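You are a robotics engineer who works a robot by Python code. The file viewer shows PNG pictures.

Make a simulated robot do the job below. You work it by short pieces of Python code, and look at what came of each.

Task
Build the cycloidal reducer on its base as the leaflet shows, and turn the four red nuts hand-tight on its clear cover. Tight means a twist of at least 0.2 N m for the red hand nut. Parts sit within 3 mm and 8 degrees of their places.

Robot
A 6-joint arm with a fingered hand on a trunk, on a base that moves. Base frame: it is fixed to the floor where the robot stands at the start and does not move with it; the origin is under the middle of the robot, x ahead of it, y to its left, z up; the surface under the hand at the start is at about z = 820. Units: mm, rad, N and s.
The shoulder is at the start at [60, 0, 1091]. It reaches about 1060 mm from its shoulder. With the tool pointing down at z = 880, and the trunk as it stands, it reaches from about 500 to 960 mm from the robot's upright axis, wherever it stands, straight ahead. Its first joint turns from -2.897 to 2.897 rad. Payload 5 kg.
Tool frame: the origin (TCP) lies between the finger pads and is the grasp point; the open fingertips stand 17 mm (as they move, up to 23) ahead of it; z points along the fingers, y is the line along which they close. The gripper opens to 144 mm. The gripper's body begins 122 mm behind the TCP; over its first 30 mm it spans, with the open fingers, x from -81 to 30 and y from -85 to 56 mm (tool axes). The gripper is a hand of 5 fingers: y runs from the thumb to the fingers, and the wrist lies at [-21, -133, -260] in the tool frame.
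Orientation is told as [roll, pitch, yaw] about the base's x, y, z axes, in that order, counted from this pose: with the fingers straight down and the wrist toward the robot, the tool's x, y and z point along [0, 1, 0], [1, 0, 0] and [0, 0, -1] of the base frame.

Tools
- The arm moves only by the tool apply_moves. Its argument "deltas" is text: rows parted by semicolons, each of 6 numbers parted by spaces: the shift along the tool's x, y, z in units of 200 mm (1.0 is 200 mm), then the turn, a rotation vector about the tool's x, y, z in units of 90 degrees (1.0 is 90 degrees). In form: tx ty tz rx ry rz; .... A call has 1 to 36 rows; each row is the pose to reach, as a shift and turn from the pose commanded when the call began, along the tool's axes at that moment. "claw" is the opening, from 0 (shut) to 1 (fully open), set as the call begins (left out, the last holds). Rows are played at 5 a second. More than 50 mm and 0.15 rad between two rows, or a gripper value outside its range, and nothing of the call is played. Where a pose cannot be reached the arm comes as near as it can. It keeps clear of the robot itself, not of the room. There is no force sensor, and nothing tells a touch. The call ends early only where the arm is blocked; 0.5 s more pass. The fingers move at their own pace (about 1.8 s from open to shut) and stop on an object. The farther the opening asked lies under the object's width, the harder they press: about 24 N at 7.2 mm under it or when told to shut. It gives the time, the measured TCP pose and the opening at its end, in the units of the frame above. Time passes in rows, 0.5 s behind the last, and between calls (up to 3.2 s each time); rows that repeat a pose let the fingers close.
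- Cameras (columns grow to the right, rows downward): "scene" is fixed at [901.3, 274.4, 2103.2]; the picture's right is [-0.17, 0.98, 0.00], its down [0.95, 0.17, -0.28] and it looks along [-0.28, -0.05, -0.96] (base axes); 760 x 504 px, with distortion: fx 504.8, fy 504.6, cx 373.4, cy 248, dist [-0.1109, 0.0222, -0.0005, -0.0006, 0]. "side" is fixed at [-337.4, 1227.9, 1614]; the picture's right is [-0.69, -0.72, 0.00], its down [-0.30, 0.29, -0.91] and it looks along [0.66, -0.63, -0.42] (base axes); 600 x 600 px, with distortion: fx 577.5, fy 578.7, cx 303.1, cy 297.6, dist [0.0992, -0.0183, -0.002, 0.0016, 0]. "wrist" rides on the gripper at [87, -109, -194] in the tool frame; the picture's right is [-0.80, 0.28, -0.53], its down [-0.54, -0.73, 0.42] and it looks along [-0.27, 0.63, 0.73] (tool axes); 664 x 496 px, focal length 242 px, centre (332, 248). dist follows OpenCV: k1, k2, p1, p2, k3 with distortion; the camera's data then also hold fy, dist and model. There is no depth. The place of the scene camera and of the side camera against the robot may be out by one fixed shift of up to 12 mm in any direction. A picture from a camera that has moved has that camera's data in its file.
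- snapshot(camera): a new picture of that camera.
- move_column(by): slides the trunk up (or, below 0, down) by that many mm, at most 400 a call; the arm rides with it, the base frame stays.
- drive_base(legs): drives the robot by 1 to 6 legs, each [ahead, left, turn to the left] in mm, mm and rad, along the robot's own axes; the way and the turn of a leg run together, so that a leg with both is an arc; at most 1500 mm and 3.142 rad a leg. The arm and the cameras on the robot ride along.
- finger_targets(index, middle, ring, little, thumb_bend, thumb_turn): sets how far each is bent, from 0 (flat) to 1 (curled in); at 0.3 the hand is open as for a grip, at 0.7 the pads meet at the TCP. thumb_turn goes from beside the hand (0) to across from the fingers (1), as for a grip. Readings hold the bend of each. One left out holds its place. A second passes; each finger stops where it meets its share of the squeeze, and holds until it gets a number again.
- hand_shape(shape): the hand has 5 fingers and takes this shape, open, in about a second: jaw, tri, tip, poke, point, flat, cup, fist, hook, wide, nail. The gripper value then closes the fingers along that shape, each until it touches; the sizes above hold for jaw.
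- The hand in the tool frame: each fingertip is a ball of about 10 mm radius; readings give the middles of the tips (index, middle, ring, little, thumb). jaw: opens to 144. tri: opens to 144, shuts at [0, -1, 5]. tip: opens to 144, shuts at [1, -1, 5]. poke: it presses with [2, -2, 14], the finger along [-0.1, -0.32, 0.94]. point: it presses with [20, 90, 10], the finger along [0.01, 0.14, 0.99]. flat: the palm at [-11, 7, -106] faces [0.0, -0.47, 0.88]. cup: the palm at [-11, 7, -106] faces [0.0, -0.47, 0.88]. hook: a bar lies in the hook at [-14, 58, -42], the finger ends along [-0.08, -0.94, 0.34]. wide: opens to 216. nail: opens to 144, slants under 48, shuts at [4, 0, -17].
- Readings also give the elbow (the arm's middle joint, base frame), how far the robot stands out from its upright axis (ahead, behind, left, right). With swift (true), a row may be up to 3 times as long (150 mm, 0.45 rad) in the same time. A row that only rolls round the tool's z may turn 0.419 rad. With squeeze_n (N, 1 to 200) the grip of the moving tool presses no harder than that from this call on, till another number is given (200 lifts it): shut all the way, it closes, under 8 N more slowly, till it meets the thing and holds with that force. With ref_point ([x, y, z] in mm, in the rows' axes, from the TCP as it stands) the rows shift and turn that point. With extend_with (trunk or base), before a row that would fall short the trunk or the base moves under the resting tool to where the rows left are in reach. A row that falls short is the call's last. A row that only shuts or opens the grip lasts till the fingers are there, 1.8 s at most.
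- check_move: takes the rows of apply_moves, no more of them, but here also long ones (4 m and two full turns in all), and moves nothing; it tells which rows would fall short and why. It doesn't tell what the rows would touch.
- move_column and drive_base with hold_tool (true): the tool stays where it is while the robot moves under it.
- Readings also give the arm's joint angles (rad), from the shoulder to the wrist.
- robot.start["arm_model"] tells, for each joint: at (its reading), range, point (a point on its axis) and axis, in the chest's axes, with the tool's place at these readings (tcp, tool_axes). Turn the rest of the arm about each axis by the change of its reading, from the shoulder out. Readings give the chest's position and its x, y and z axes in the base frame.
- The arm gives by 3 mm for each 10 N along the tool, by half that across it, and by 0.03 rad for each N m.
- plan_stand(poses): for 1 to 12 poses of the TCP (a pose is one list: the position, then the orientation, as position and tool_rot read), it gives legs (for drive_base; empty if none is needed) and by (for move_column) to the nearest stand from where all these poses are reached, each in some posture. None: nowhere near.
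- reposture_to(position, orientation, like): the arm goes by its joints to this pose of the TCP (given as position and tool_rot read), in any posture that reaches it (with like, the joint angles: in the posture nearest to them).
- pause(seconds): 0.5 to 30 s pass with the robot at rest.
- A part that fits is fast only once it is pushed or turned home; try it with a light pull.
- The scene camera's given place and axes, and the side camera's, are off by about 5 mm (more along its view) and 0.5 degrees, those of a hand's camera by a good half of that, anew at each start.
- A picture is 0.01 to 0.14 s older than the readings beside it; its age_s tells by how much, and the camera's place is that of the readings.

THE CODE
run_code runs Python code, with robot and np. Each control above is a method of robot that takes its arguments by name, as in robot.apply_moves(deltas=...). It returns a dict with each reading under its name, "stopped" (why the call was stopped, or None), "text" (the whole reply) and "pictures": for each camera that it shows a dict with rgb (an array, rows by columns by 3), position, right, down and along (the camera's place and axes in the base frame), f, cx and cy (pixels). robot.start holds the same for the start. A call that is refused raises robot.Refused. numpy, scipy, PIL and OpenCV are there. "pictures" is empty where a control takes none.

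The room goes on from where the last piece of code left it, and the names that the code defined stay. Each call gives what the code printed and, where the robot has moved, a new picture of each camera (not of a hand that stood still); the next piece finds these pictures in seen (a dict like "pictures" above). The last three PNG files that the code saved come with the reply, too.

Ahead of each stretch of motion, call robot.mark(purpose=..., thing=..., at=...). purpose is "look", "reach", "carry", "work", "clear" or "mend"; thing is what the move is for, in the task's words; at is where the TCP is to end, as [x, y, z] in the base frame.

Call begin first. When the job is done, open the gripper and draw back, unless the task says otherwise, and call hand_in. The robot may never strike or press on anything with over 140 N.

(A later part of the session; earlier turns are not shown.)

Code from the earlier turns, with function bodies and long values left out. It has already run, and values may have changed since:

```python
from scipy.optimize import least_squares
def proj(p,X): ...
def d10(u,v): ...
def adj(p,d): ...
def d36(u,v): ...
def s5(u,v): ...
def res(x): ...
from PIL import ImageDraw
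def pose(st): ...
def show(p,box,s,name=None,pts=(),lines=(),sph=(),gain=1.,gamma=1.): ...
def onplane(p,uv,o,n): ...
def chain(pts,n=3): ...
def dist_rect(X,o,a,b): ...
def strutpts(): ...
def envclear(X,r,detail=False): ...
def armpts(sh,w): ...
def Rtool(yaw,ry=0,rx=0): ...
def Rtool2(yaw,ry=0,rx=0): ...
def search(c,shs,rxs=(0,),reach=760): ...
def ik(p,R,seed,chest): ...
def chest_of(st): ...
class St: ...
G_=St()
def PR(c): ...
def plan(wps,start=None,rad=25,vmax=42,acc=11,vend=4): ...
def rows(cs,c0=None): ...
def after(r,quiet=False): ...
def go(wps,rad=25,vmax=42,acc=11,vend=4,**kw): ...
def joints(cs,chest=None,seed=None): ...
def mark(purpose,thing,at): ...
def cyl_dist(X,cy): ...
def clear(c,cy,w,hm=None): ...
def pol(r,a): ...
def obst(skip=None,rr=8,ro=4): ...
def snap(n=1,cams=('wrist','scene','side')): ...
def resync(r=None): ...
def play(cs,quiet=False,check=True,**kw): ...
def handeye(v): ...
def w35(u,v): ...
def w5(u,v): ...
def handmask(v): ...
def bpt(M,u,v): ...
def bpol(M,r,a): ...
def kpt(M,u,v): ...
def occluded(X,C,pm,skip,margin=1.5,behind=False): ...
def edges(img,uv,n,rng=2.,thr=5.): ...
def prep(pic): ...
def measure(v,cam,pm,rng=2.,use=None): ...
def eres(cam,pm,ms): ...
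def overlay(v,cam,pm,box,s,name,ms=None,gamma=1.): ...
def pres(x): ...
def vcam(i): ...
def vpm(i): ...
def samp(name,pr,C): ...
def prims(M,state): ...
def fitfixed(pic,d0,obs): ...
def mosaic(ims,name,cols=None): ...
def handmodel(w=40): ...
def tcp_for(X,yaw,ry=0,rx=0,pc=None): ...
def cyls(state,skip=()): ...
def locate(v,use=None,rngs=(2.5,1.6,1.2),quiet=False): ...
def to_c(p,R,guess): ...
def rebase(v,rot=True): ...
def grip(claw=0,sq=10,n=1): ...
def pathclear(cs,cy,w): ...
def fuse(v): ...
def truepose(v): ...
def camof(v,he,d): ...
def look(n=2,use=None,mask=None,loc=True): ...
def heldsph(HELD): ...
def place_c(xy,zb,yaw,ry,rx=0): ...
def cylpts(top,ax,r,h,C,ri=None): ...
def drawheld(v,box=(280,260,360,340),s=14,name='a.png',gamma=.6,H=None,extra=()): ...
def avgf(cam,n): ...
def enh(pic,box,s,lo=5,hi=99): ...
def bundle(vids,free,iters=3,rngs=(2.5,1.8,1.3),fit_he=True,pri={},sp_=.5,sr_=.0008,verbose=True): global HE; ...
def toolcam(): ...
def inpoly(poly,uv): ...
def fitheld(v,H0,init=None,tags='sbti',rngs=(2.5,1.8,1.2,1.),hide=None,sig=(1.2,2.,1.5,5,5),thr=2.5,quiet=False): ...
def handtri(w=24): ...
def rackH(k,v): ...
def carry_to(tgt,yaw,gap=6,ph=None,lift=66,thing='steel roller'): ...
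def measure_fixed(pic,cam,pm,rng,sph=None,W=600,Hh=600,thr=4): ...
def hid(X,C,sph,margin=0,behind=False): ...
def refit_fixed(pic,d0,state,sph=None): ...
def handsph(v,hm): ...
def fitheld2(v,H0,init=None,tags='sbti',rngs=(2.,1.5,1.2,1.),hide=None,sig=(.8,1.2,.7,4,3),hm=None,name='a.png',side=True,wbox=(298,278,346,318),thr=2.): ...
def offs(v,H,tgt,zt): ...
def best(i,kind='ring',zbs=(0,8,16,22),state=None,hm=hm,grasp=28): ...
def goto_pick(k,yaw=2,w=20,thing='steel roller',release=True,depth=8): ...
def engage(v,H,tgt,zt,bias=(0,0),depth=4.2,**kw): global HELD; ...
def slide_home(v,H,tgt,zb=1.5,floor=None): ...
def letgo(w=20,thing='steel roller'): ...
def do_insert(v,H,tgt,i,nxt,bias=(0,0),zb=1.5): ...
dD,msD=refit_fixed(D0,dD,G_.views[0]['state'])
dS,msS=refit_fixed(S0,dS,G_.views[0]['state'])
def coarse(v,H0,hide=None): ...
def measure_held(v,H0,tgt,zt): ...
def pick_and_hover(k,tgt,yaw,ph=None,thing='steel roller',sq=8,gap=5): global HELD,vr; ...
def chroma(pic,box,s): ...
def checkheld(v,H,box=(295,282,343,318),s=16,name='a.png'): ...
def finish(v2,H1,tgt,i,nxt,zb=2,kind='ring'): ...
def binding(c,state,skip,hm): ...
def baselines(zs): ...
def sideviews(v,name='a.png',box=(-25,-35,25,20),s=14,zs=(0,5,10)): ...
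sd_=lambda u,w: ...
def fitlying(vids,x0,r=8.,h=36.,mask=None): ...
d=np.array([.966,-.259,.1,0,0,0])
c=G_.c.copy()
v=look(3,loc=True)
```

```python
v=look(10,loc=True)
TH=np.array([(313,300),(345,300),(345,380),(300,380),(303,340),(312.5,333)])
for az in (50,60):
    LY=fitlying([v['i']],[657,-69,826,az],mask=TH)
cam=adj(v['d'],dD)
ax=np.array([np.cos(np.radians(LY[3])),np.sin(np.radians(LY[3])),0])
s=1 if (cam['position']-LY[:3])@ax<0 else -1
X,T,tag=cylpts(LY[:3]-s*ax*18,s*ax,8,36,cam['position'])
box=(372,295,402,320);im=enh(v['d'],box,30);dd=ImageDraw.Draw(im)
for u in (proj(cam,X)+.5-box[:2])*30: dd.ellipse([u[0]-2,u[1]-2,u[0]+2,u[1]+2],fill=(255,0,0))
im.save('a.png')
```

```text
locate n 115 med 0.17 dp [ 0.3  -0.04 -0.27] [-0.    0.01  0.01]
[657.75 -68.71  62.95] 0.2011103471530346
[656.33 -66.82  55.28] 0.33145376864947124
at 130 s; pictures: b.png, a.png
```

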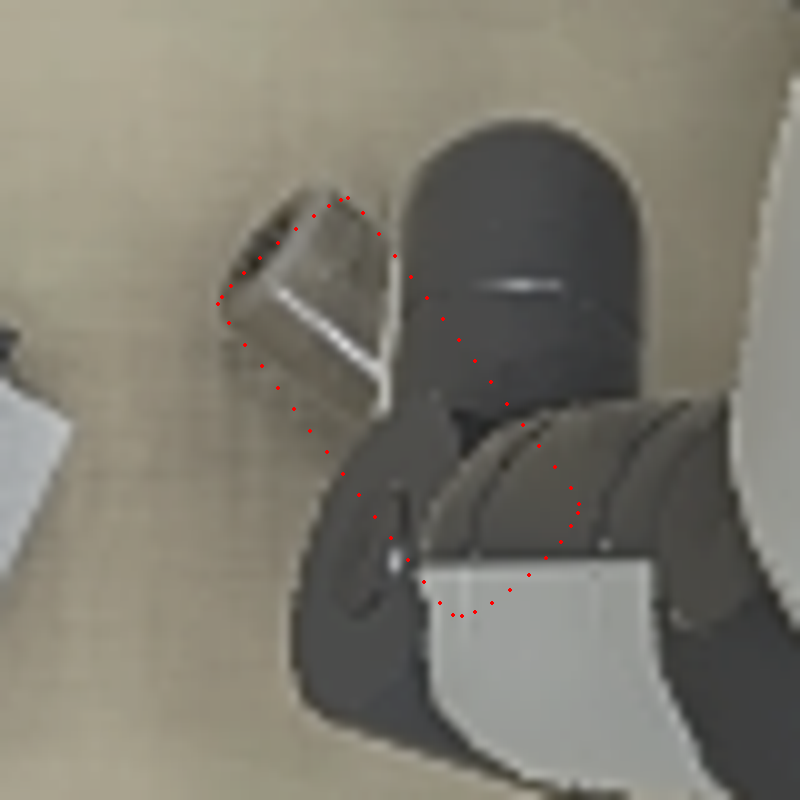

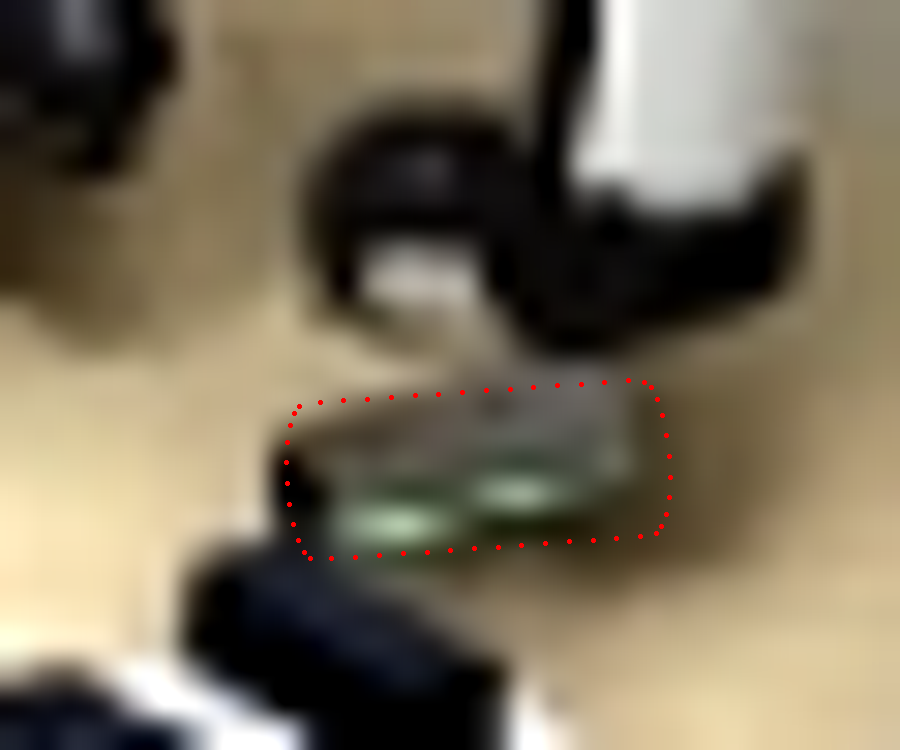

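```python
for az in (66,70):
    LY=fitlying([v['i']],[658,-67.5,826,az],mask=TH)
def sidelying(v,LY,box=(372,295,402,320)):
    cam=adj(v['d'],dD)
    ax=np.array([np.cos(np.radians(LY[3])),np.sin(np.radians(LY[3])),0])
    s=1 if (cam['position']-LY[:3])@ax<0 else -1
    X,T,tag=cylpts(LY[:3]-s*ax*18,s*ax,8,36,cam['position'])
    im=enh(v['d'],box,30);dd=ImageDraw.Draw(im)
    for u in (proj(cam,X)+.5-box[:2])*30: dd.ellipse([u[0]-2,u[1]-2,u[0]+2,u[1]+2],fill=(255,0,0))
    im.save('a.png')
sidelying(v,LY)
```

```text
[660.96 -67.84  72.77] 0.19225054427200647
[660.96 -67.84  72.77] 0.19230424718835773
at 130 s; pictures: b.png, a.png
```

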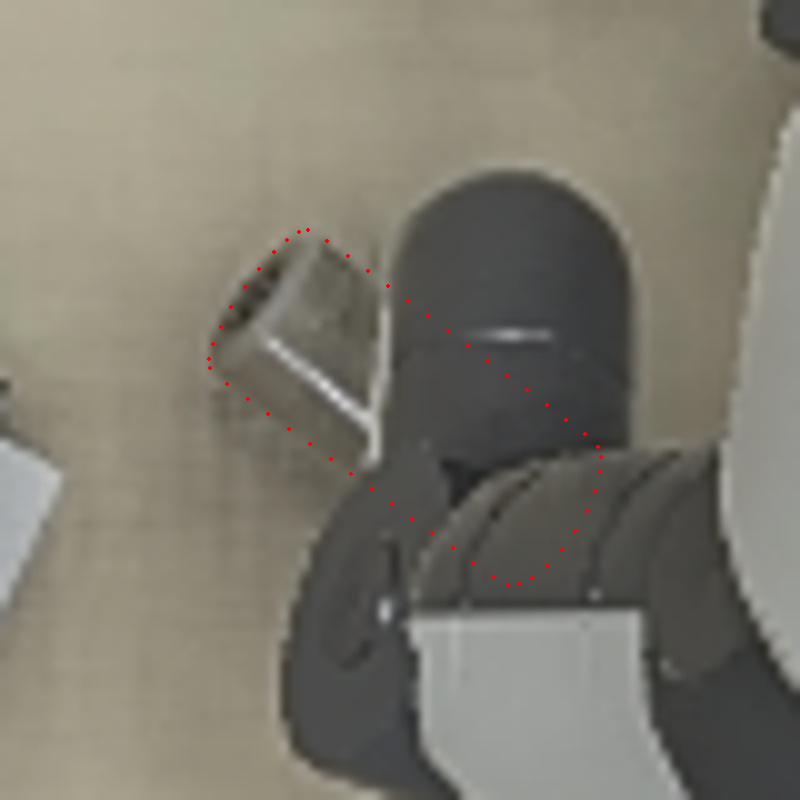

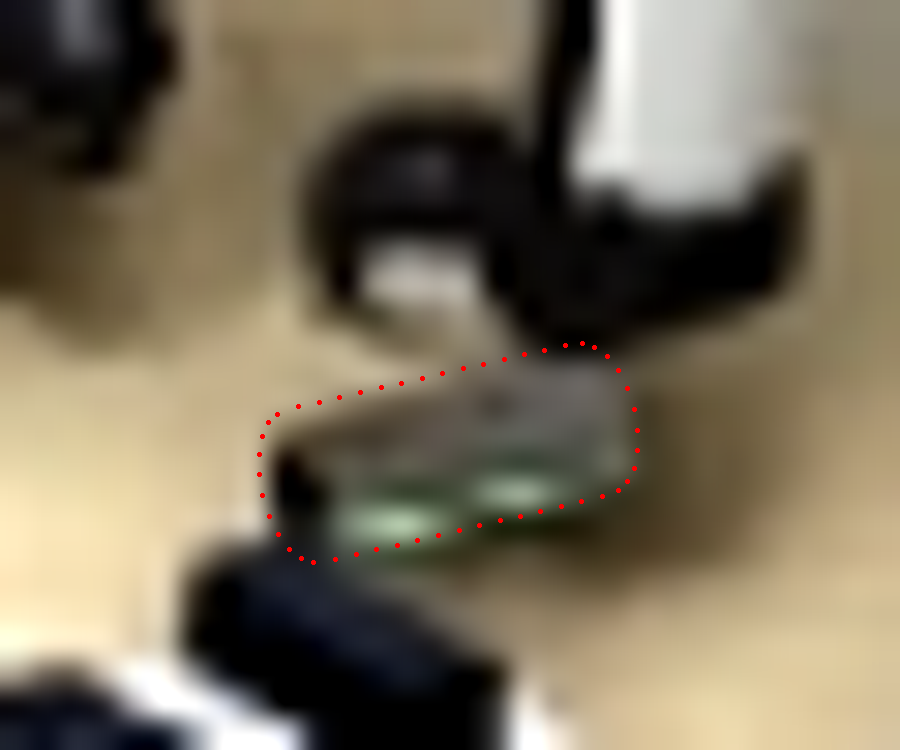

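```python
sideviews(v,'a.png',box=(-18,-18,18,14),s=22,zs=(-10,-5,0))
print(truepose(v)[0], v['st']['fingertips'])
```

```text
[689.25 -70.31 839.09] [[3.1, 23.8, -15.4], [-11.2, -6.1, -66.5], [-35.3, -9.7, -78.6], [-51.4, -12.4, -88.1], [3.6, -26.2, -17.8]]
at 130 s; pictures: a.png
```

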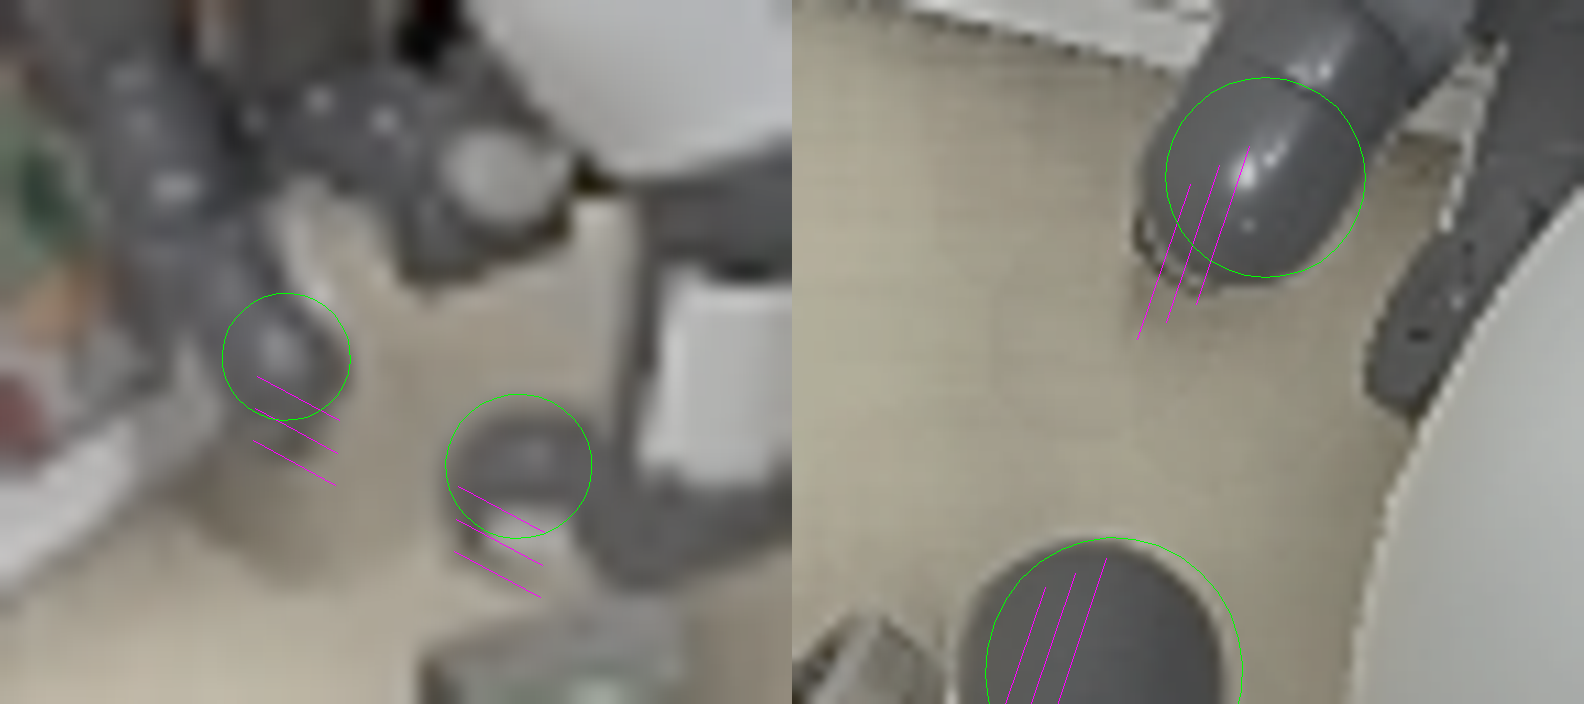

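```python
rebase(v,rot=False)
yaw=LY[3]-90;R=Rtool2(yaw);P=LY[:3]-7*R[:,0]
g=np.r_[(P-R@np.array([3.4,-1.0,0]))[:2],817.3,yaw,0,0];print(g)
mark('mend','steel roller',g)
cs=plan([np.r_[g[:2],840,g[3:]],g],rad=8,vmax=12,acc=4,vend=2.5);print(np.array(cs)[:,:4])
play(cs)
print(G_.st['fingertips'])
v=look(4,loc=True);print(truepose(v)[0]-G_.c[:3])
show(v['w'],(270,240,370,340),9,'a.png',gamma=.7)
enh(v['d'],(360,280,420,335),14).save('c.png')
```

```text
true-cmd [-0.65  0.35 -0.91  0.02 -0.06  0.07]
[658.84 -78.07 817.3  -17.23   0.     0.  ]
[[686.49 -71.02 839.18 -10.66]
 [681.43 -72.31 839.33 -11.86]
 [674.21 -74.15 839.54 -13.58]
 [667.37 -75.89 839.75 -15.2 ]
 [661.97 -77.27 839.34 -16.49]
 [658.9  -78.05 833.52 -17.22]
 [658.84 -78.07 826.18 -17.23]
 [658.84 -78.07 820.63 -17.23]
 [658.84 -78.07 817.3  -17.23]]
t 132.6 v 45 cmd [658.84 -78.07 817.3  -17.23   0.     0.  ] err [-0.54  0.97  0.4 ] [-0.14 -0.08 -0.01] w 27.6 stop None q [0.096, 0.571, 0.0, 1.414, -0.407, 0.618, 0.223] chest [-147.8, -1.0, 930.5]
[[3.2, 25.1, -14.5], [-13.1, -5.3, -66.6], [-35.3, -9.7, -78.6], [-51.6, -11.7, -87.9], [2.5, -25.1, -17.8]]
locate n 169 med 0.16 dp [ 0.06 -0.24 -0.3 ] [0.   0.02 0.01]
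[-0.1  -0.01 -0.09]
at 133 s; pictures: scene, wrist, side, a.png, c.png
```

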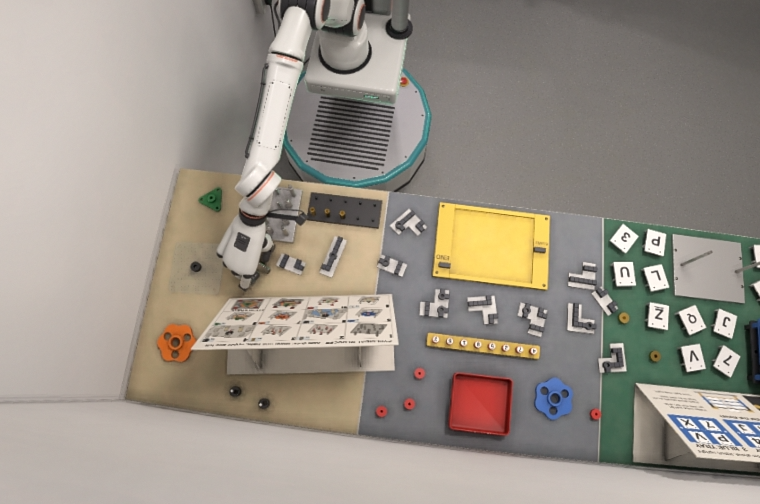

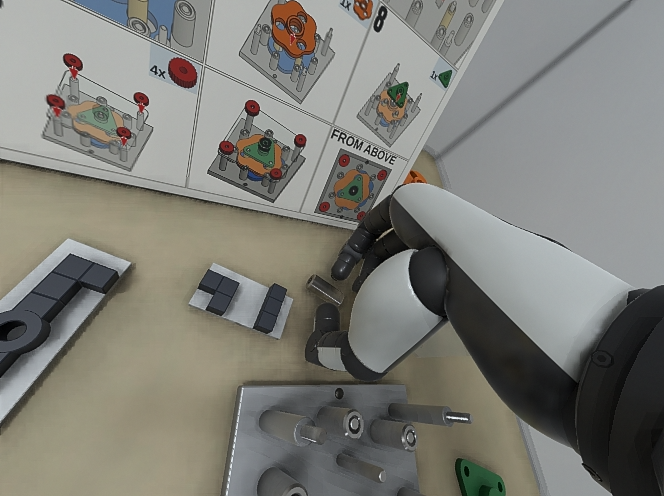

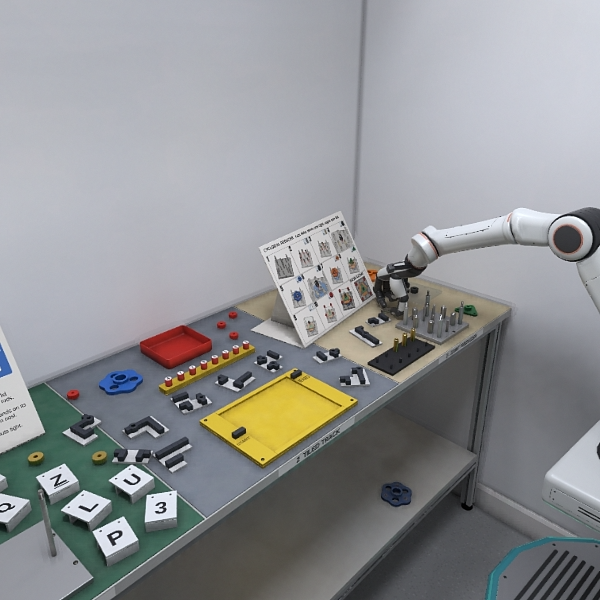

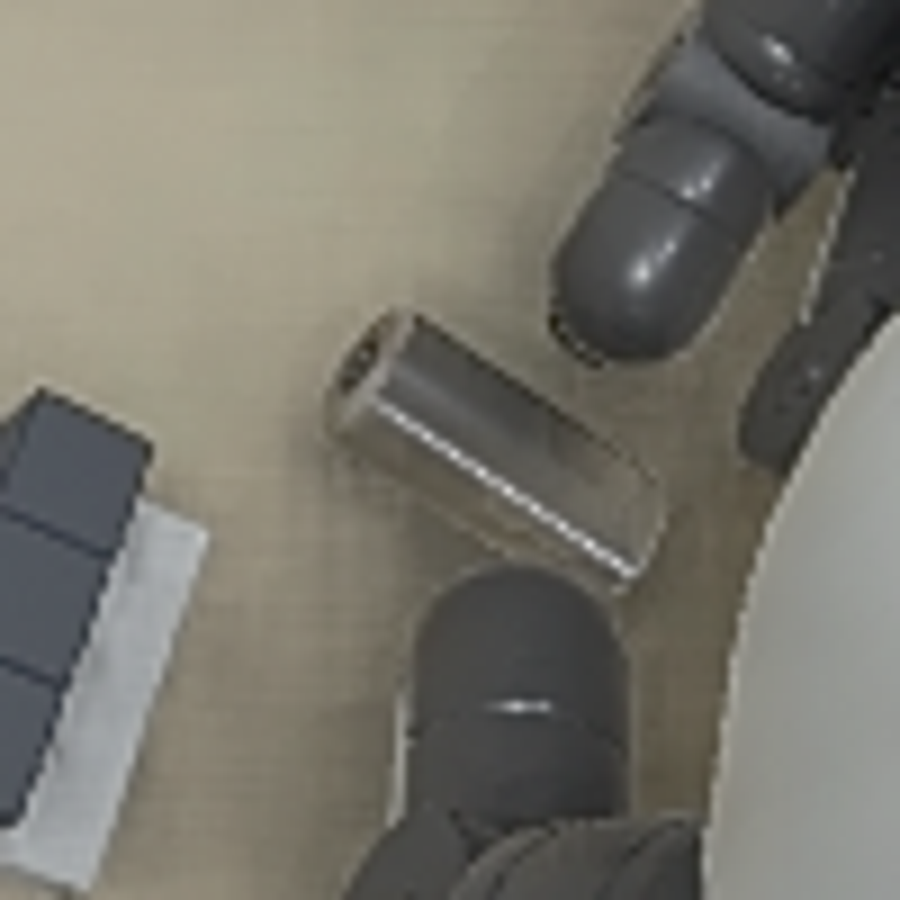

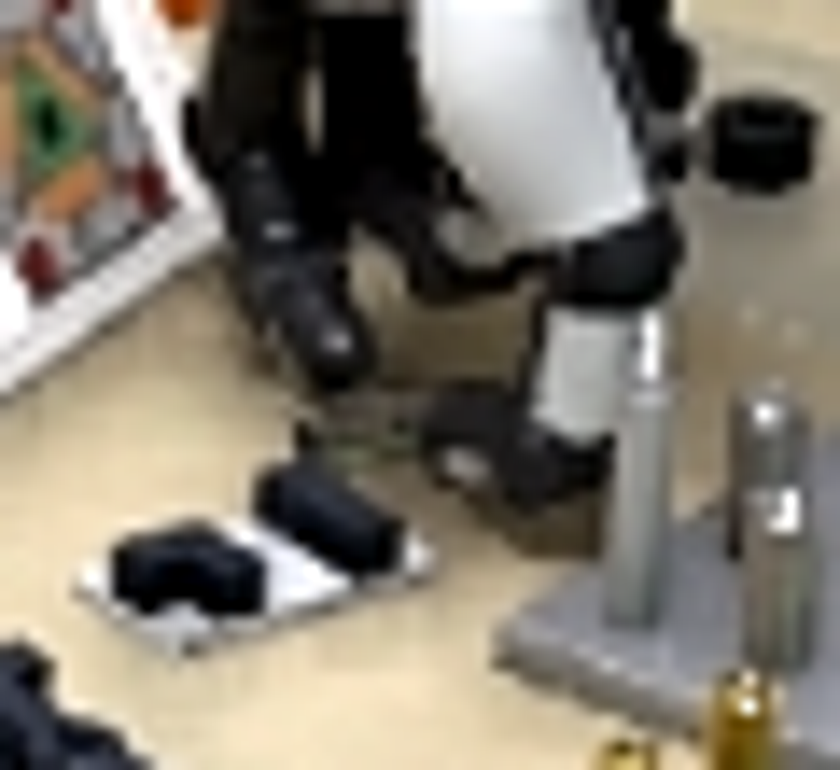

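```python
c=G_.c.copy()
play([c+[0,0,-z,0,0,0] for z in (2,3.5,4.5)])
print(G_.st['fingertips'])
v=look(4,loc=True);print(truepose(v)[0]-G_.c[:3])
LY=fitlying([v['i']],LY,mask=TH);p,R=truepose(v);print((LY[:3]-p)@R)
show(v['w'],(270,240,370,340),9,'a.png',gamma=.7)
enh(v['d'],(360,280,420,335),14).save('c.png')
```

```text
t 133.5 v 46 cmd [658.84 -78.07 812.8  -17.23   0.     0.  ] err [-0.64 -1.13  1.8 ] [-0.09 -0.27 -0.13] w 27.7 stop None q [0.096, 0.572, 0.0, 1.419, -0.408, 0.606, 0.232] chest [-148.0, -1.0, 930.6]
[[3.0, 23.9, -16.1], [-13.1, -5.3, -66.6], [-35.3, -9.7, -78.6], [-51.6, -11.7, -87.9], [2.5, -25.1, -17.8]]
locate n 161 med 0.19 dp [ 0.48 -0.19 -0.6 ] [0.01 0.06 0.03]
[ 0.11 -0.42  1.45]
[659.75 -67.56  70.41] 0.19424362778061818
[ 10.67  -2.44 -11.77]
at 134 s; pictures: scene, wrist, side, b.png, a.png, c.png
```

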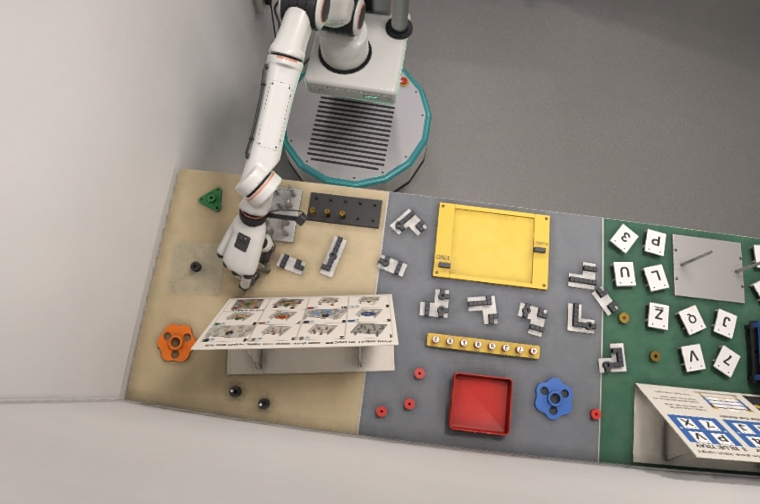

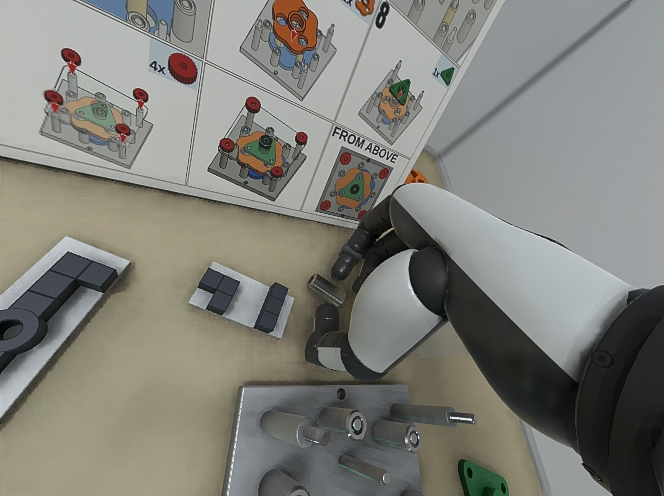

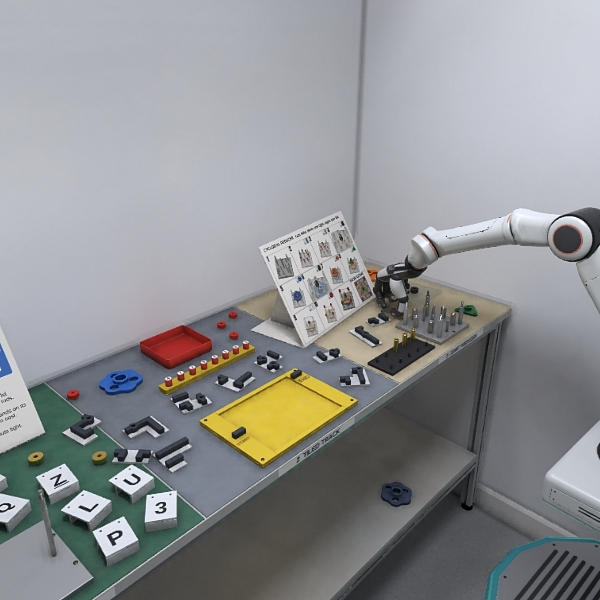

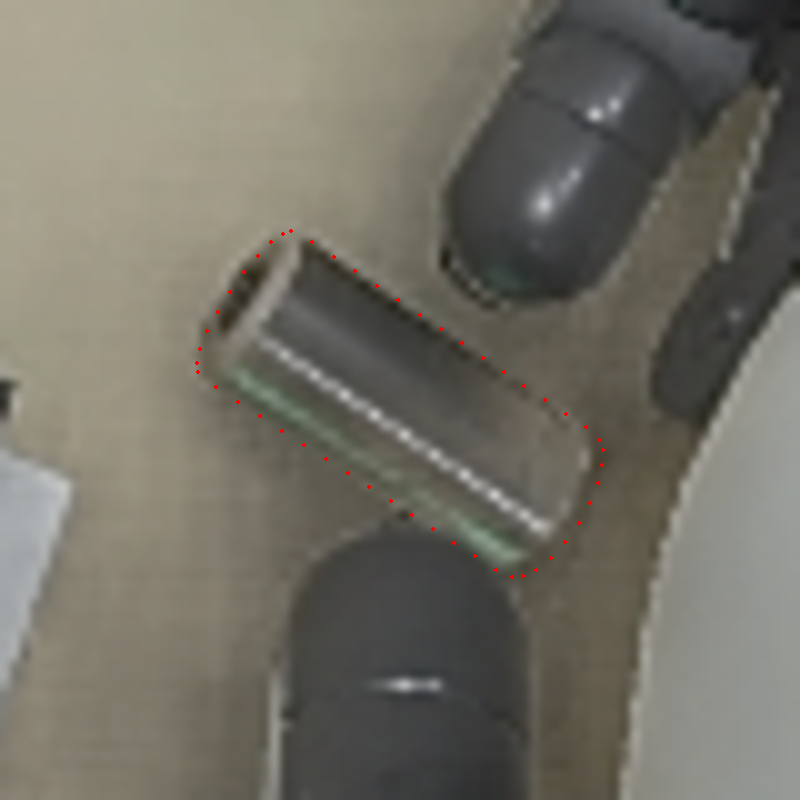

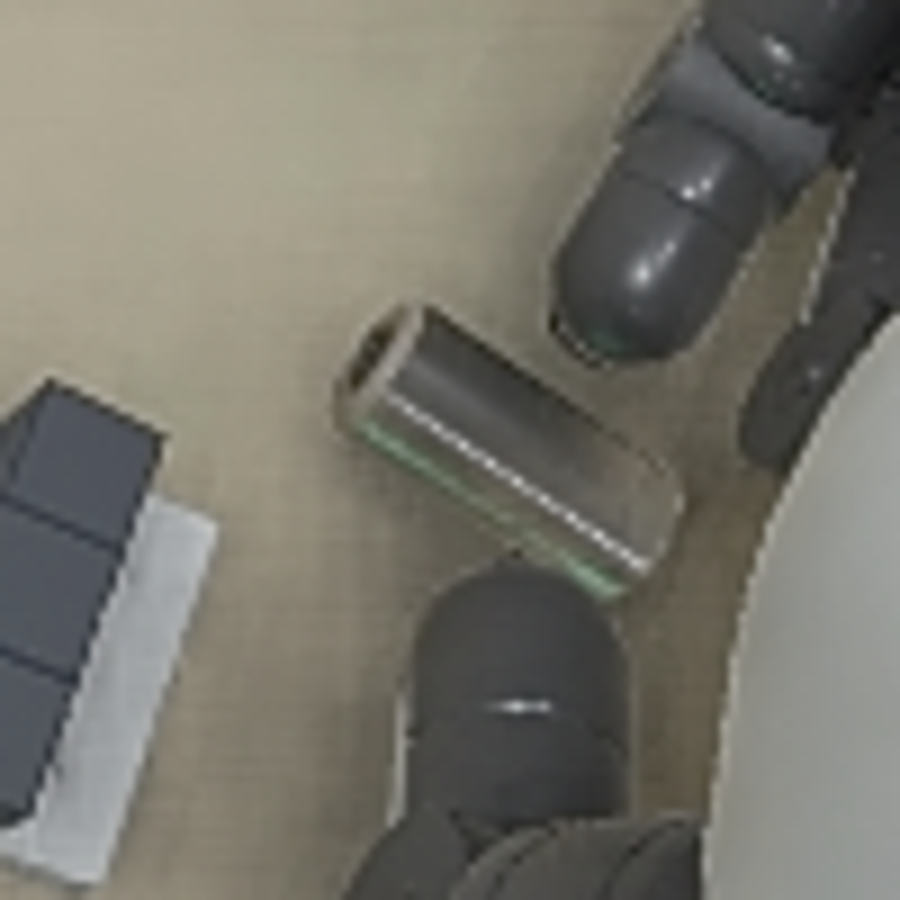

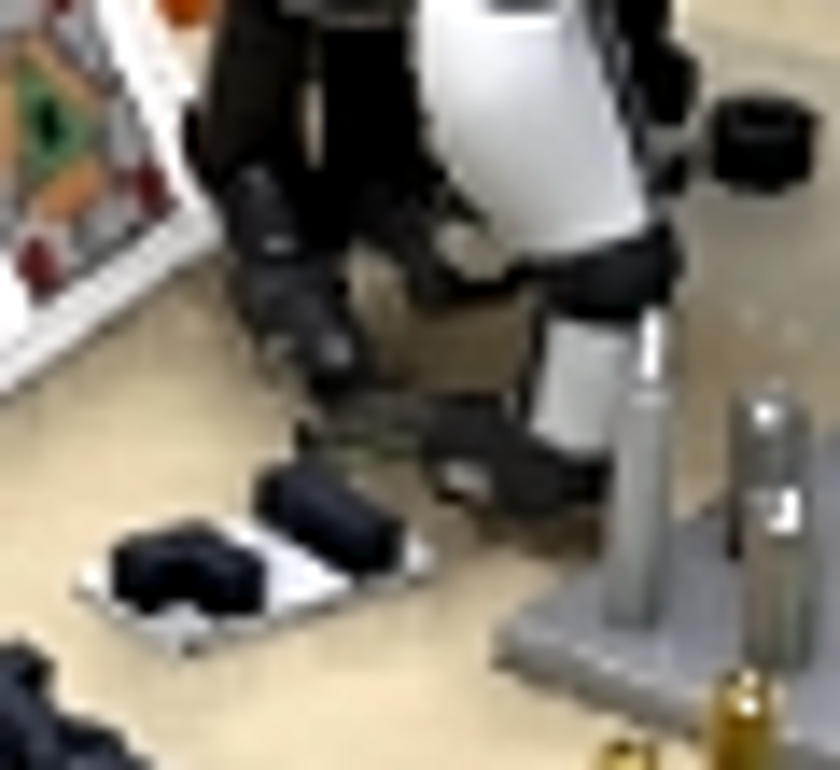

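```python
grip(0,5)
v=look(3,loc=True)
show(v['w'],(270,240,370,340),9,'a.png',gamma=.7)
if 8<G_.st['width']<20:
    c=G_.c.copy();mark('mend','steel roller',c+[0,0,24,0,0,0])
    play([c+[0,0,z,0,0,0] for z in (3,8,16,24)]);print(G_.st['fingertips'])
    v=look(6,loc=True)
    show(v['w'],(270,240,370,340),9,'b.png',gamma=.7)
    enh(v['d'],(360,275,420,330),14).save('c.png')
```

```text
t 134.8 v 47 cmd [658.84 -78.07 812.8  -17.23   0.     0.  ] err [-0.54 -0.33 -0.8 ] [-0.05 -0.16 -0.24] w 12.7 stop None q [0.096, 0.574, 0.0, 1.419, -0.407, 0.606, 0.23] chest [-147.9, -1.0, 930.5]
[4.6, 14.2, -17.3] [3.0, -19.1, -17.7]
locate n 168 med 0.17 dp [ 0.04 -0.2   0.09] [0.   0.02 0.08]
t 136.1 v 48 cmd [658.84 -78.07 836.8  -17.23   0.     0.  ] err [ 0.56 -0.43 -0.2 ] [-0.16 -0.13 -0.13] w 9.2 stop None q [0.096, 0.553, 0.0, 1.393, -0.403, 0.661, 0.194] chest [-147.8, -1.0, 930.5]
[[5.3, 13.9, -15.8], [-12.4, -4.9, -80.3], [-35.9, -7.6, -90.1], [-52.1, -9.2, -98.3], [2.8, -17.9, -17.6]]
locate n 177 med 0.18 dp [-0.27 -0.16 -0.01] [0.   0.03 0.04]
at 136 s; pictures: scene, wrist, side, a.png, b.png, c.png
```

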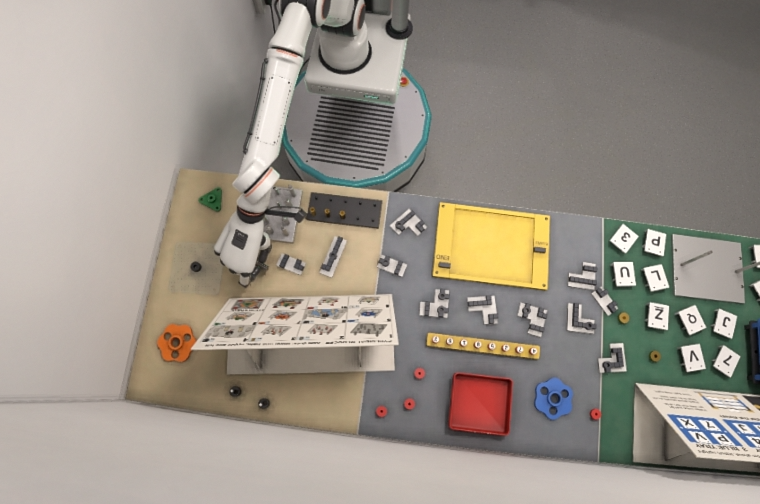

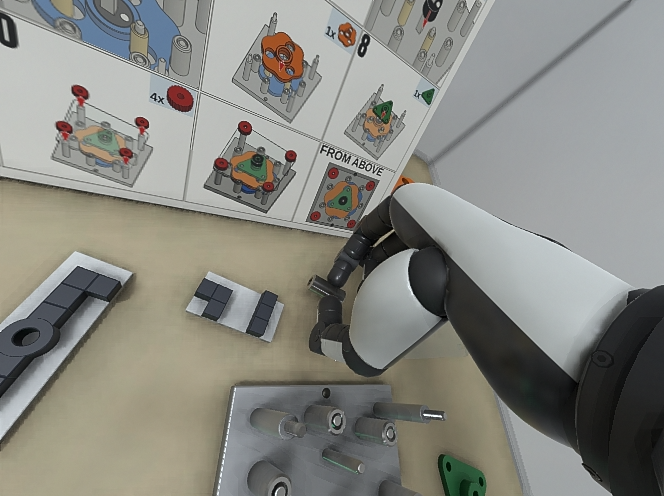

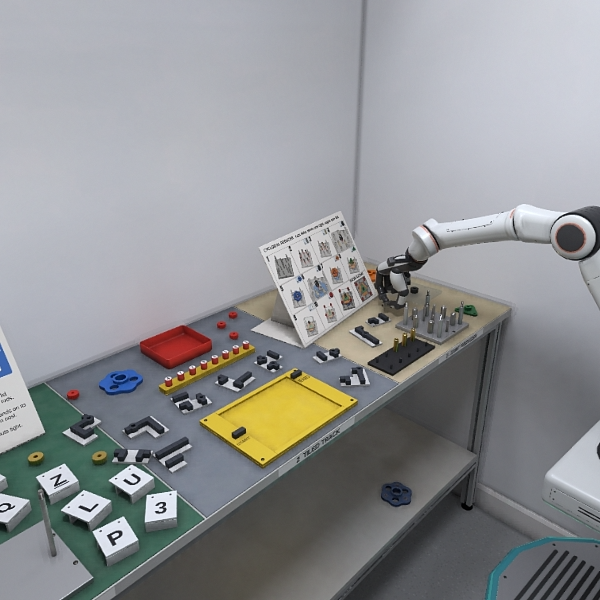

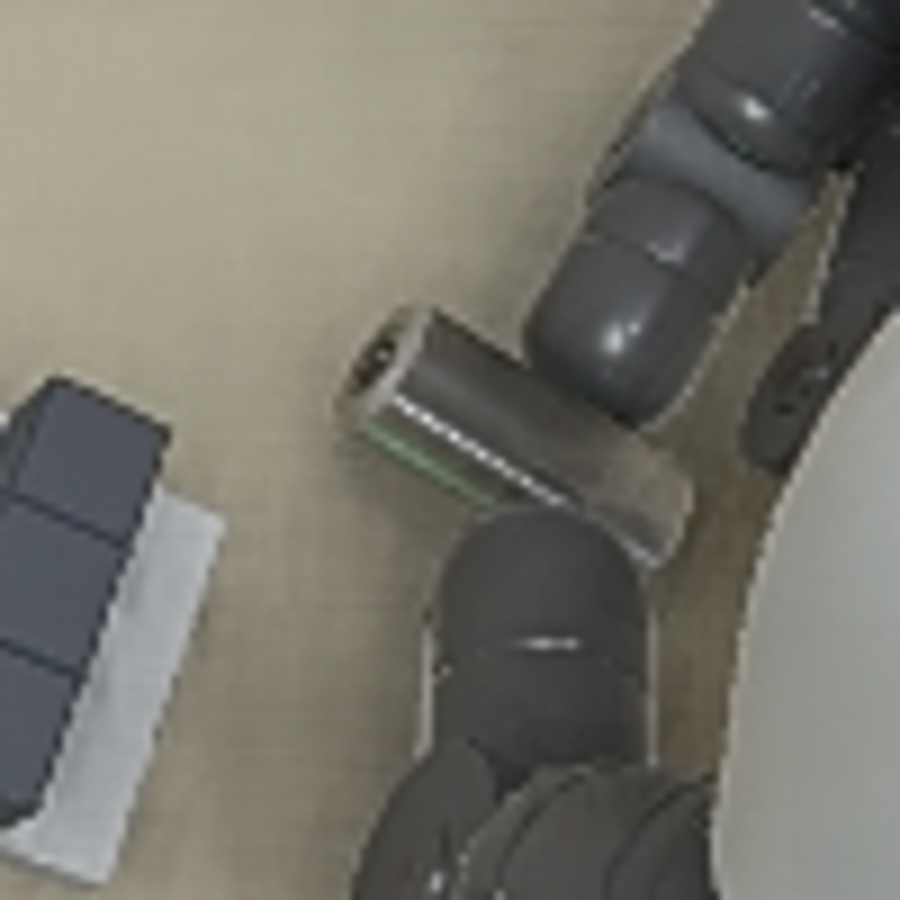

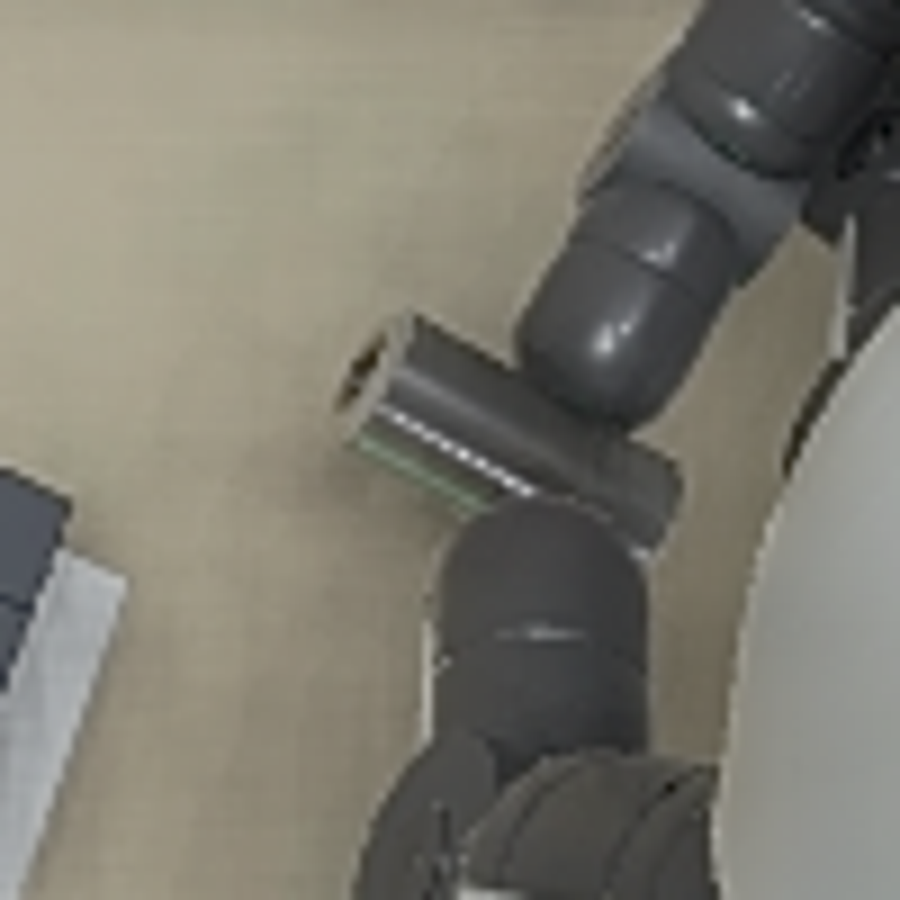

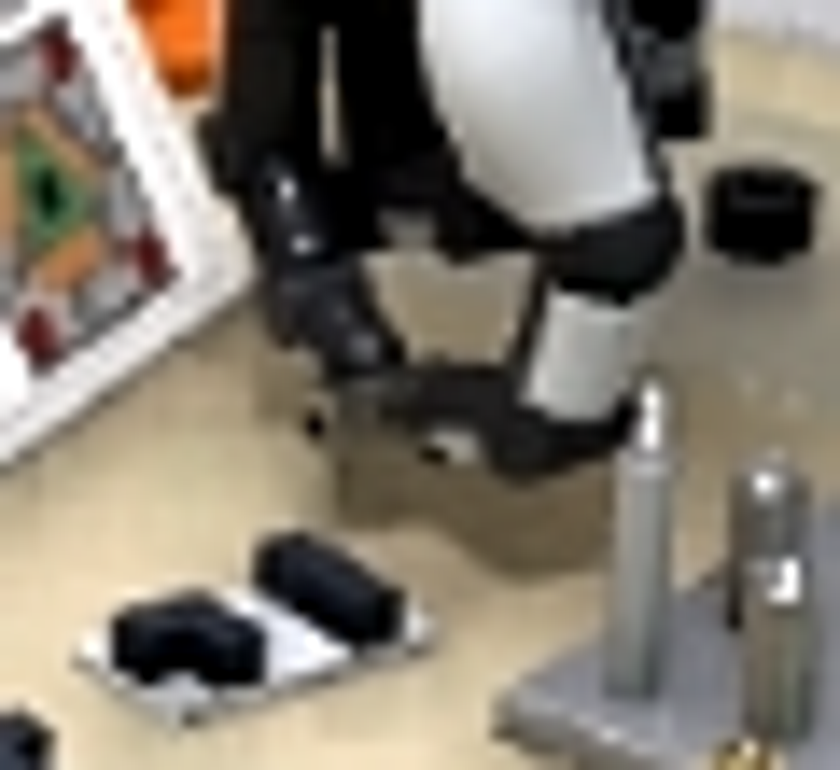

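```python
def cam_in_tool(cam,p,R):
    q=dict(cam);q['position']=(np.array(cam['position'])-p)@R
    for k in('right','down','along'): q[k]=np.array(cam[k])@R
    return q
def fitcyl(v,H0,masks={},use=('w',),sig=(2,2,2,6,6),rngs=(2,1.5,1.2,1.),name='a.png',wts={'w':1,'d':.7,'s':.7},thr=3,half={'w':32,'d':14,'s':14}):
    p,R=truepose(v);cams={'w':toolcam(),'d':cam_in_tool(adj(v['d'],dD),p,R),'s':cam_in_tool(adj(v['s'],dS),p,R)}
    ax0=H0['ax']/np.linalg.norm(H0['ax']);e1=np.cross([0,1.,0],ax0);e1/=np.linalg.norm(e1);e2=np.cross(ax0,e1);m0=H0['top']+ax0*H0['h']/2
    def mk(x):
        ax=ax0+np.radians(x[3])*e1+np.radians(x[4])*e2;ax/=np.linalg.norm(ax);return m0+x[0]*e1+x[1]*e2+x[2]*ax0-ax*H0['h']/2,ax
    def P_(x,cam,flip):
        top,ax=mk(x)
        if flip: top,ax=top+ax*H0['h'],-ax
        return cylpts(top,ax,H0['r']-.15,H0['h'],cam['position'],None)
    x=np.zeros(5);fl={k:(cams[k]['position']-m0)@ax0>0 for k in cams}
    for rng in rngs:
        O=[]
        for k in use:
            cam=cams[k];X,T,tag=P_(x,cam,fl[k]);uv=proj(cam,X);t=proj(cam,X+.2*T)-uv;t/=np.linalg.norm(t,axis=1,keepdims=True);n=np.c_[-t[:,1],t[:,0]]
            e,g,good=edges(prep(v[k]),uv,n,rng if k=='w' else min(rng,1.2),thr)
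            for m in masks.get(k,[]): good&=~inpoly(np.array(m),uv)
            O.append((k,good,e[good],n[good]))
        def f(x):
            r=np.concatenate([((proj(cams[k],P_(x,cams[k],fl[k])[0][ok])-e)*n).sum(1)*wts[k]/.3 for k,ok,e,n in O])
            return np.r_[np.sign(r)*np.sqrt(.6*1.44*np.log1p((r/1.2)**2)),x/np.array(sig)]
        s=least_squares(f,x);x=s.x
    top,ax=mk(x);H=dict(H0);H.update(top=top,ax=ax);print('x',x,'mid',top+ax*H['h']/2,'ax',ax,'bottom',top+ax*H['h'],[int(o[1].sum()) for o in O])
    if name:
        ims=[]
        for k in (use if 'd' in use else tuple(use)+('d',)):
            cam=cams[k];uv=proj(cam,P_(x,cam,fl[k])[0]);c0=uv.mean(0).round().astype(int);hh=half[k];box=(c0[0]-hh,c0[1]-hh,c0[0]+hh,c0[1]+hh);sc=700/(2*hh)
            im=show(v[k],box,sc,gamma=.7);d=ImageDraw.Draw(im);U=[(uv,(255,0,0))]+[(o[2],(0,255,0)) for o in O if o[0]==k]
            for UU,col in U:
                for u in (UU+.5-box[:2])*sc: d.ellipse([u[0]-1.5,u[1]-1.5,u[0]+1.5,u[1]+1.5],fill=col)
            ims.append(im)
        mosaic(ims,name)
    return H
NM={'w':[[(317.5,300),(322,295),(330,293.5),(337,295.5),(343,301),(343,330),(317,330)],[(326,272),(327,282),(333,286.5),(340,289),(346,285),(350,265)]]}
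ax=np.array([1,.02,.1]);ax/=np.linalg.norm(ax)
H0=dict(top=np.array([10.7,-1.8,-12.5])-18*ax,ax=ax,r=8.,ri=4.6,h=36.)
HN=fitcyl(v,H0,NM,sig=(1,1.5,1.5,6,4))
```

```text
x [-0.73 -0.04  0.37 -1.46  4.25] mid [ 10.99  -1.83 -11.73] ax [0.99 0.09 0.12] bottom [28.77 -0.14 -9.5 ] [26]
at 136 s; pictures: a.png
```

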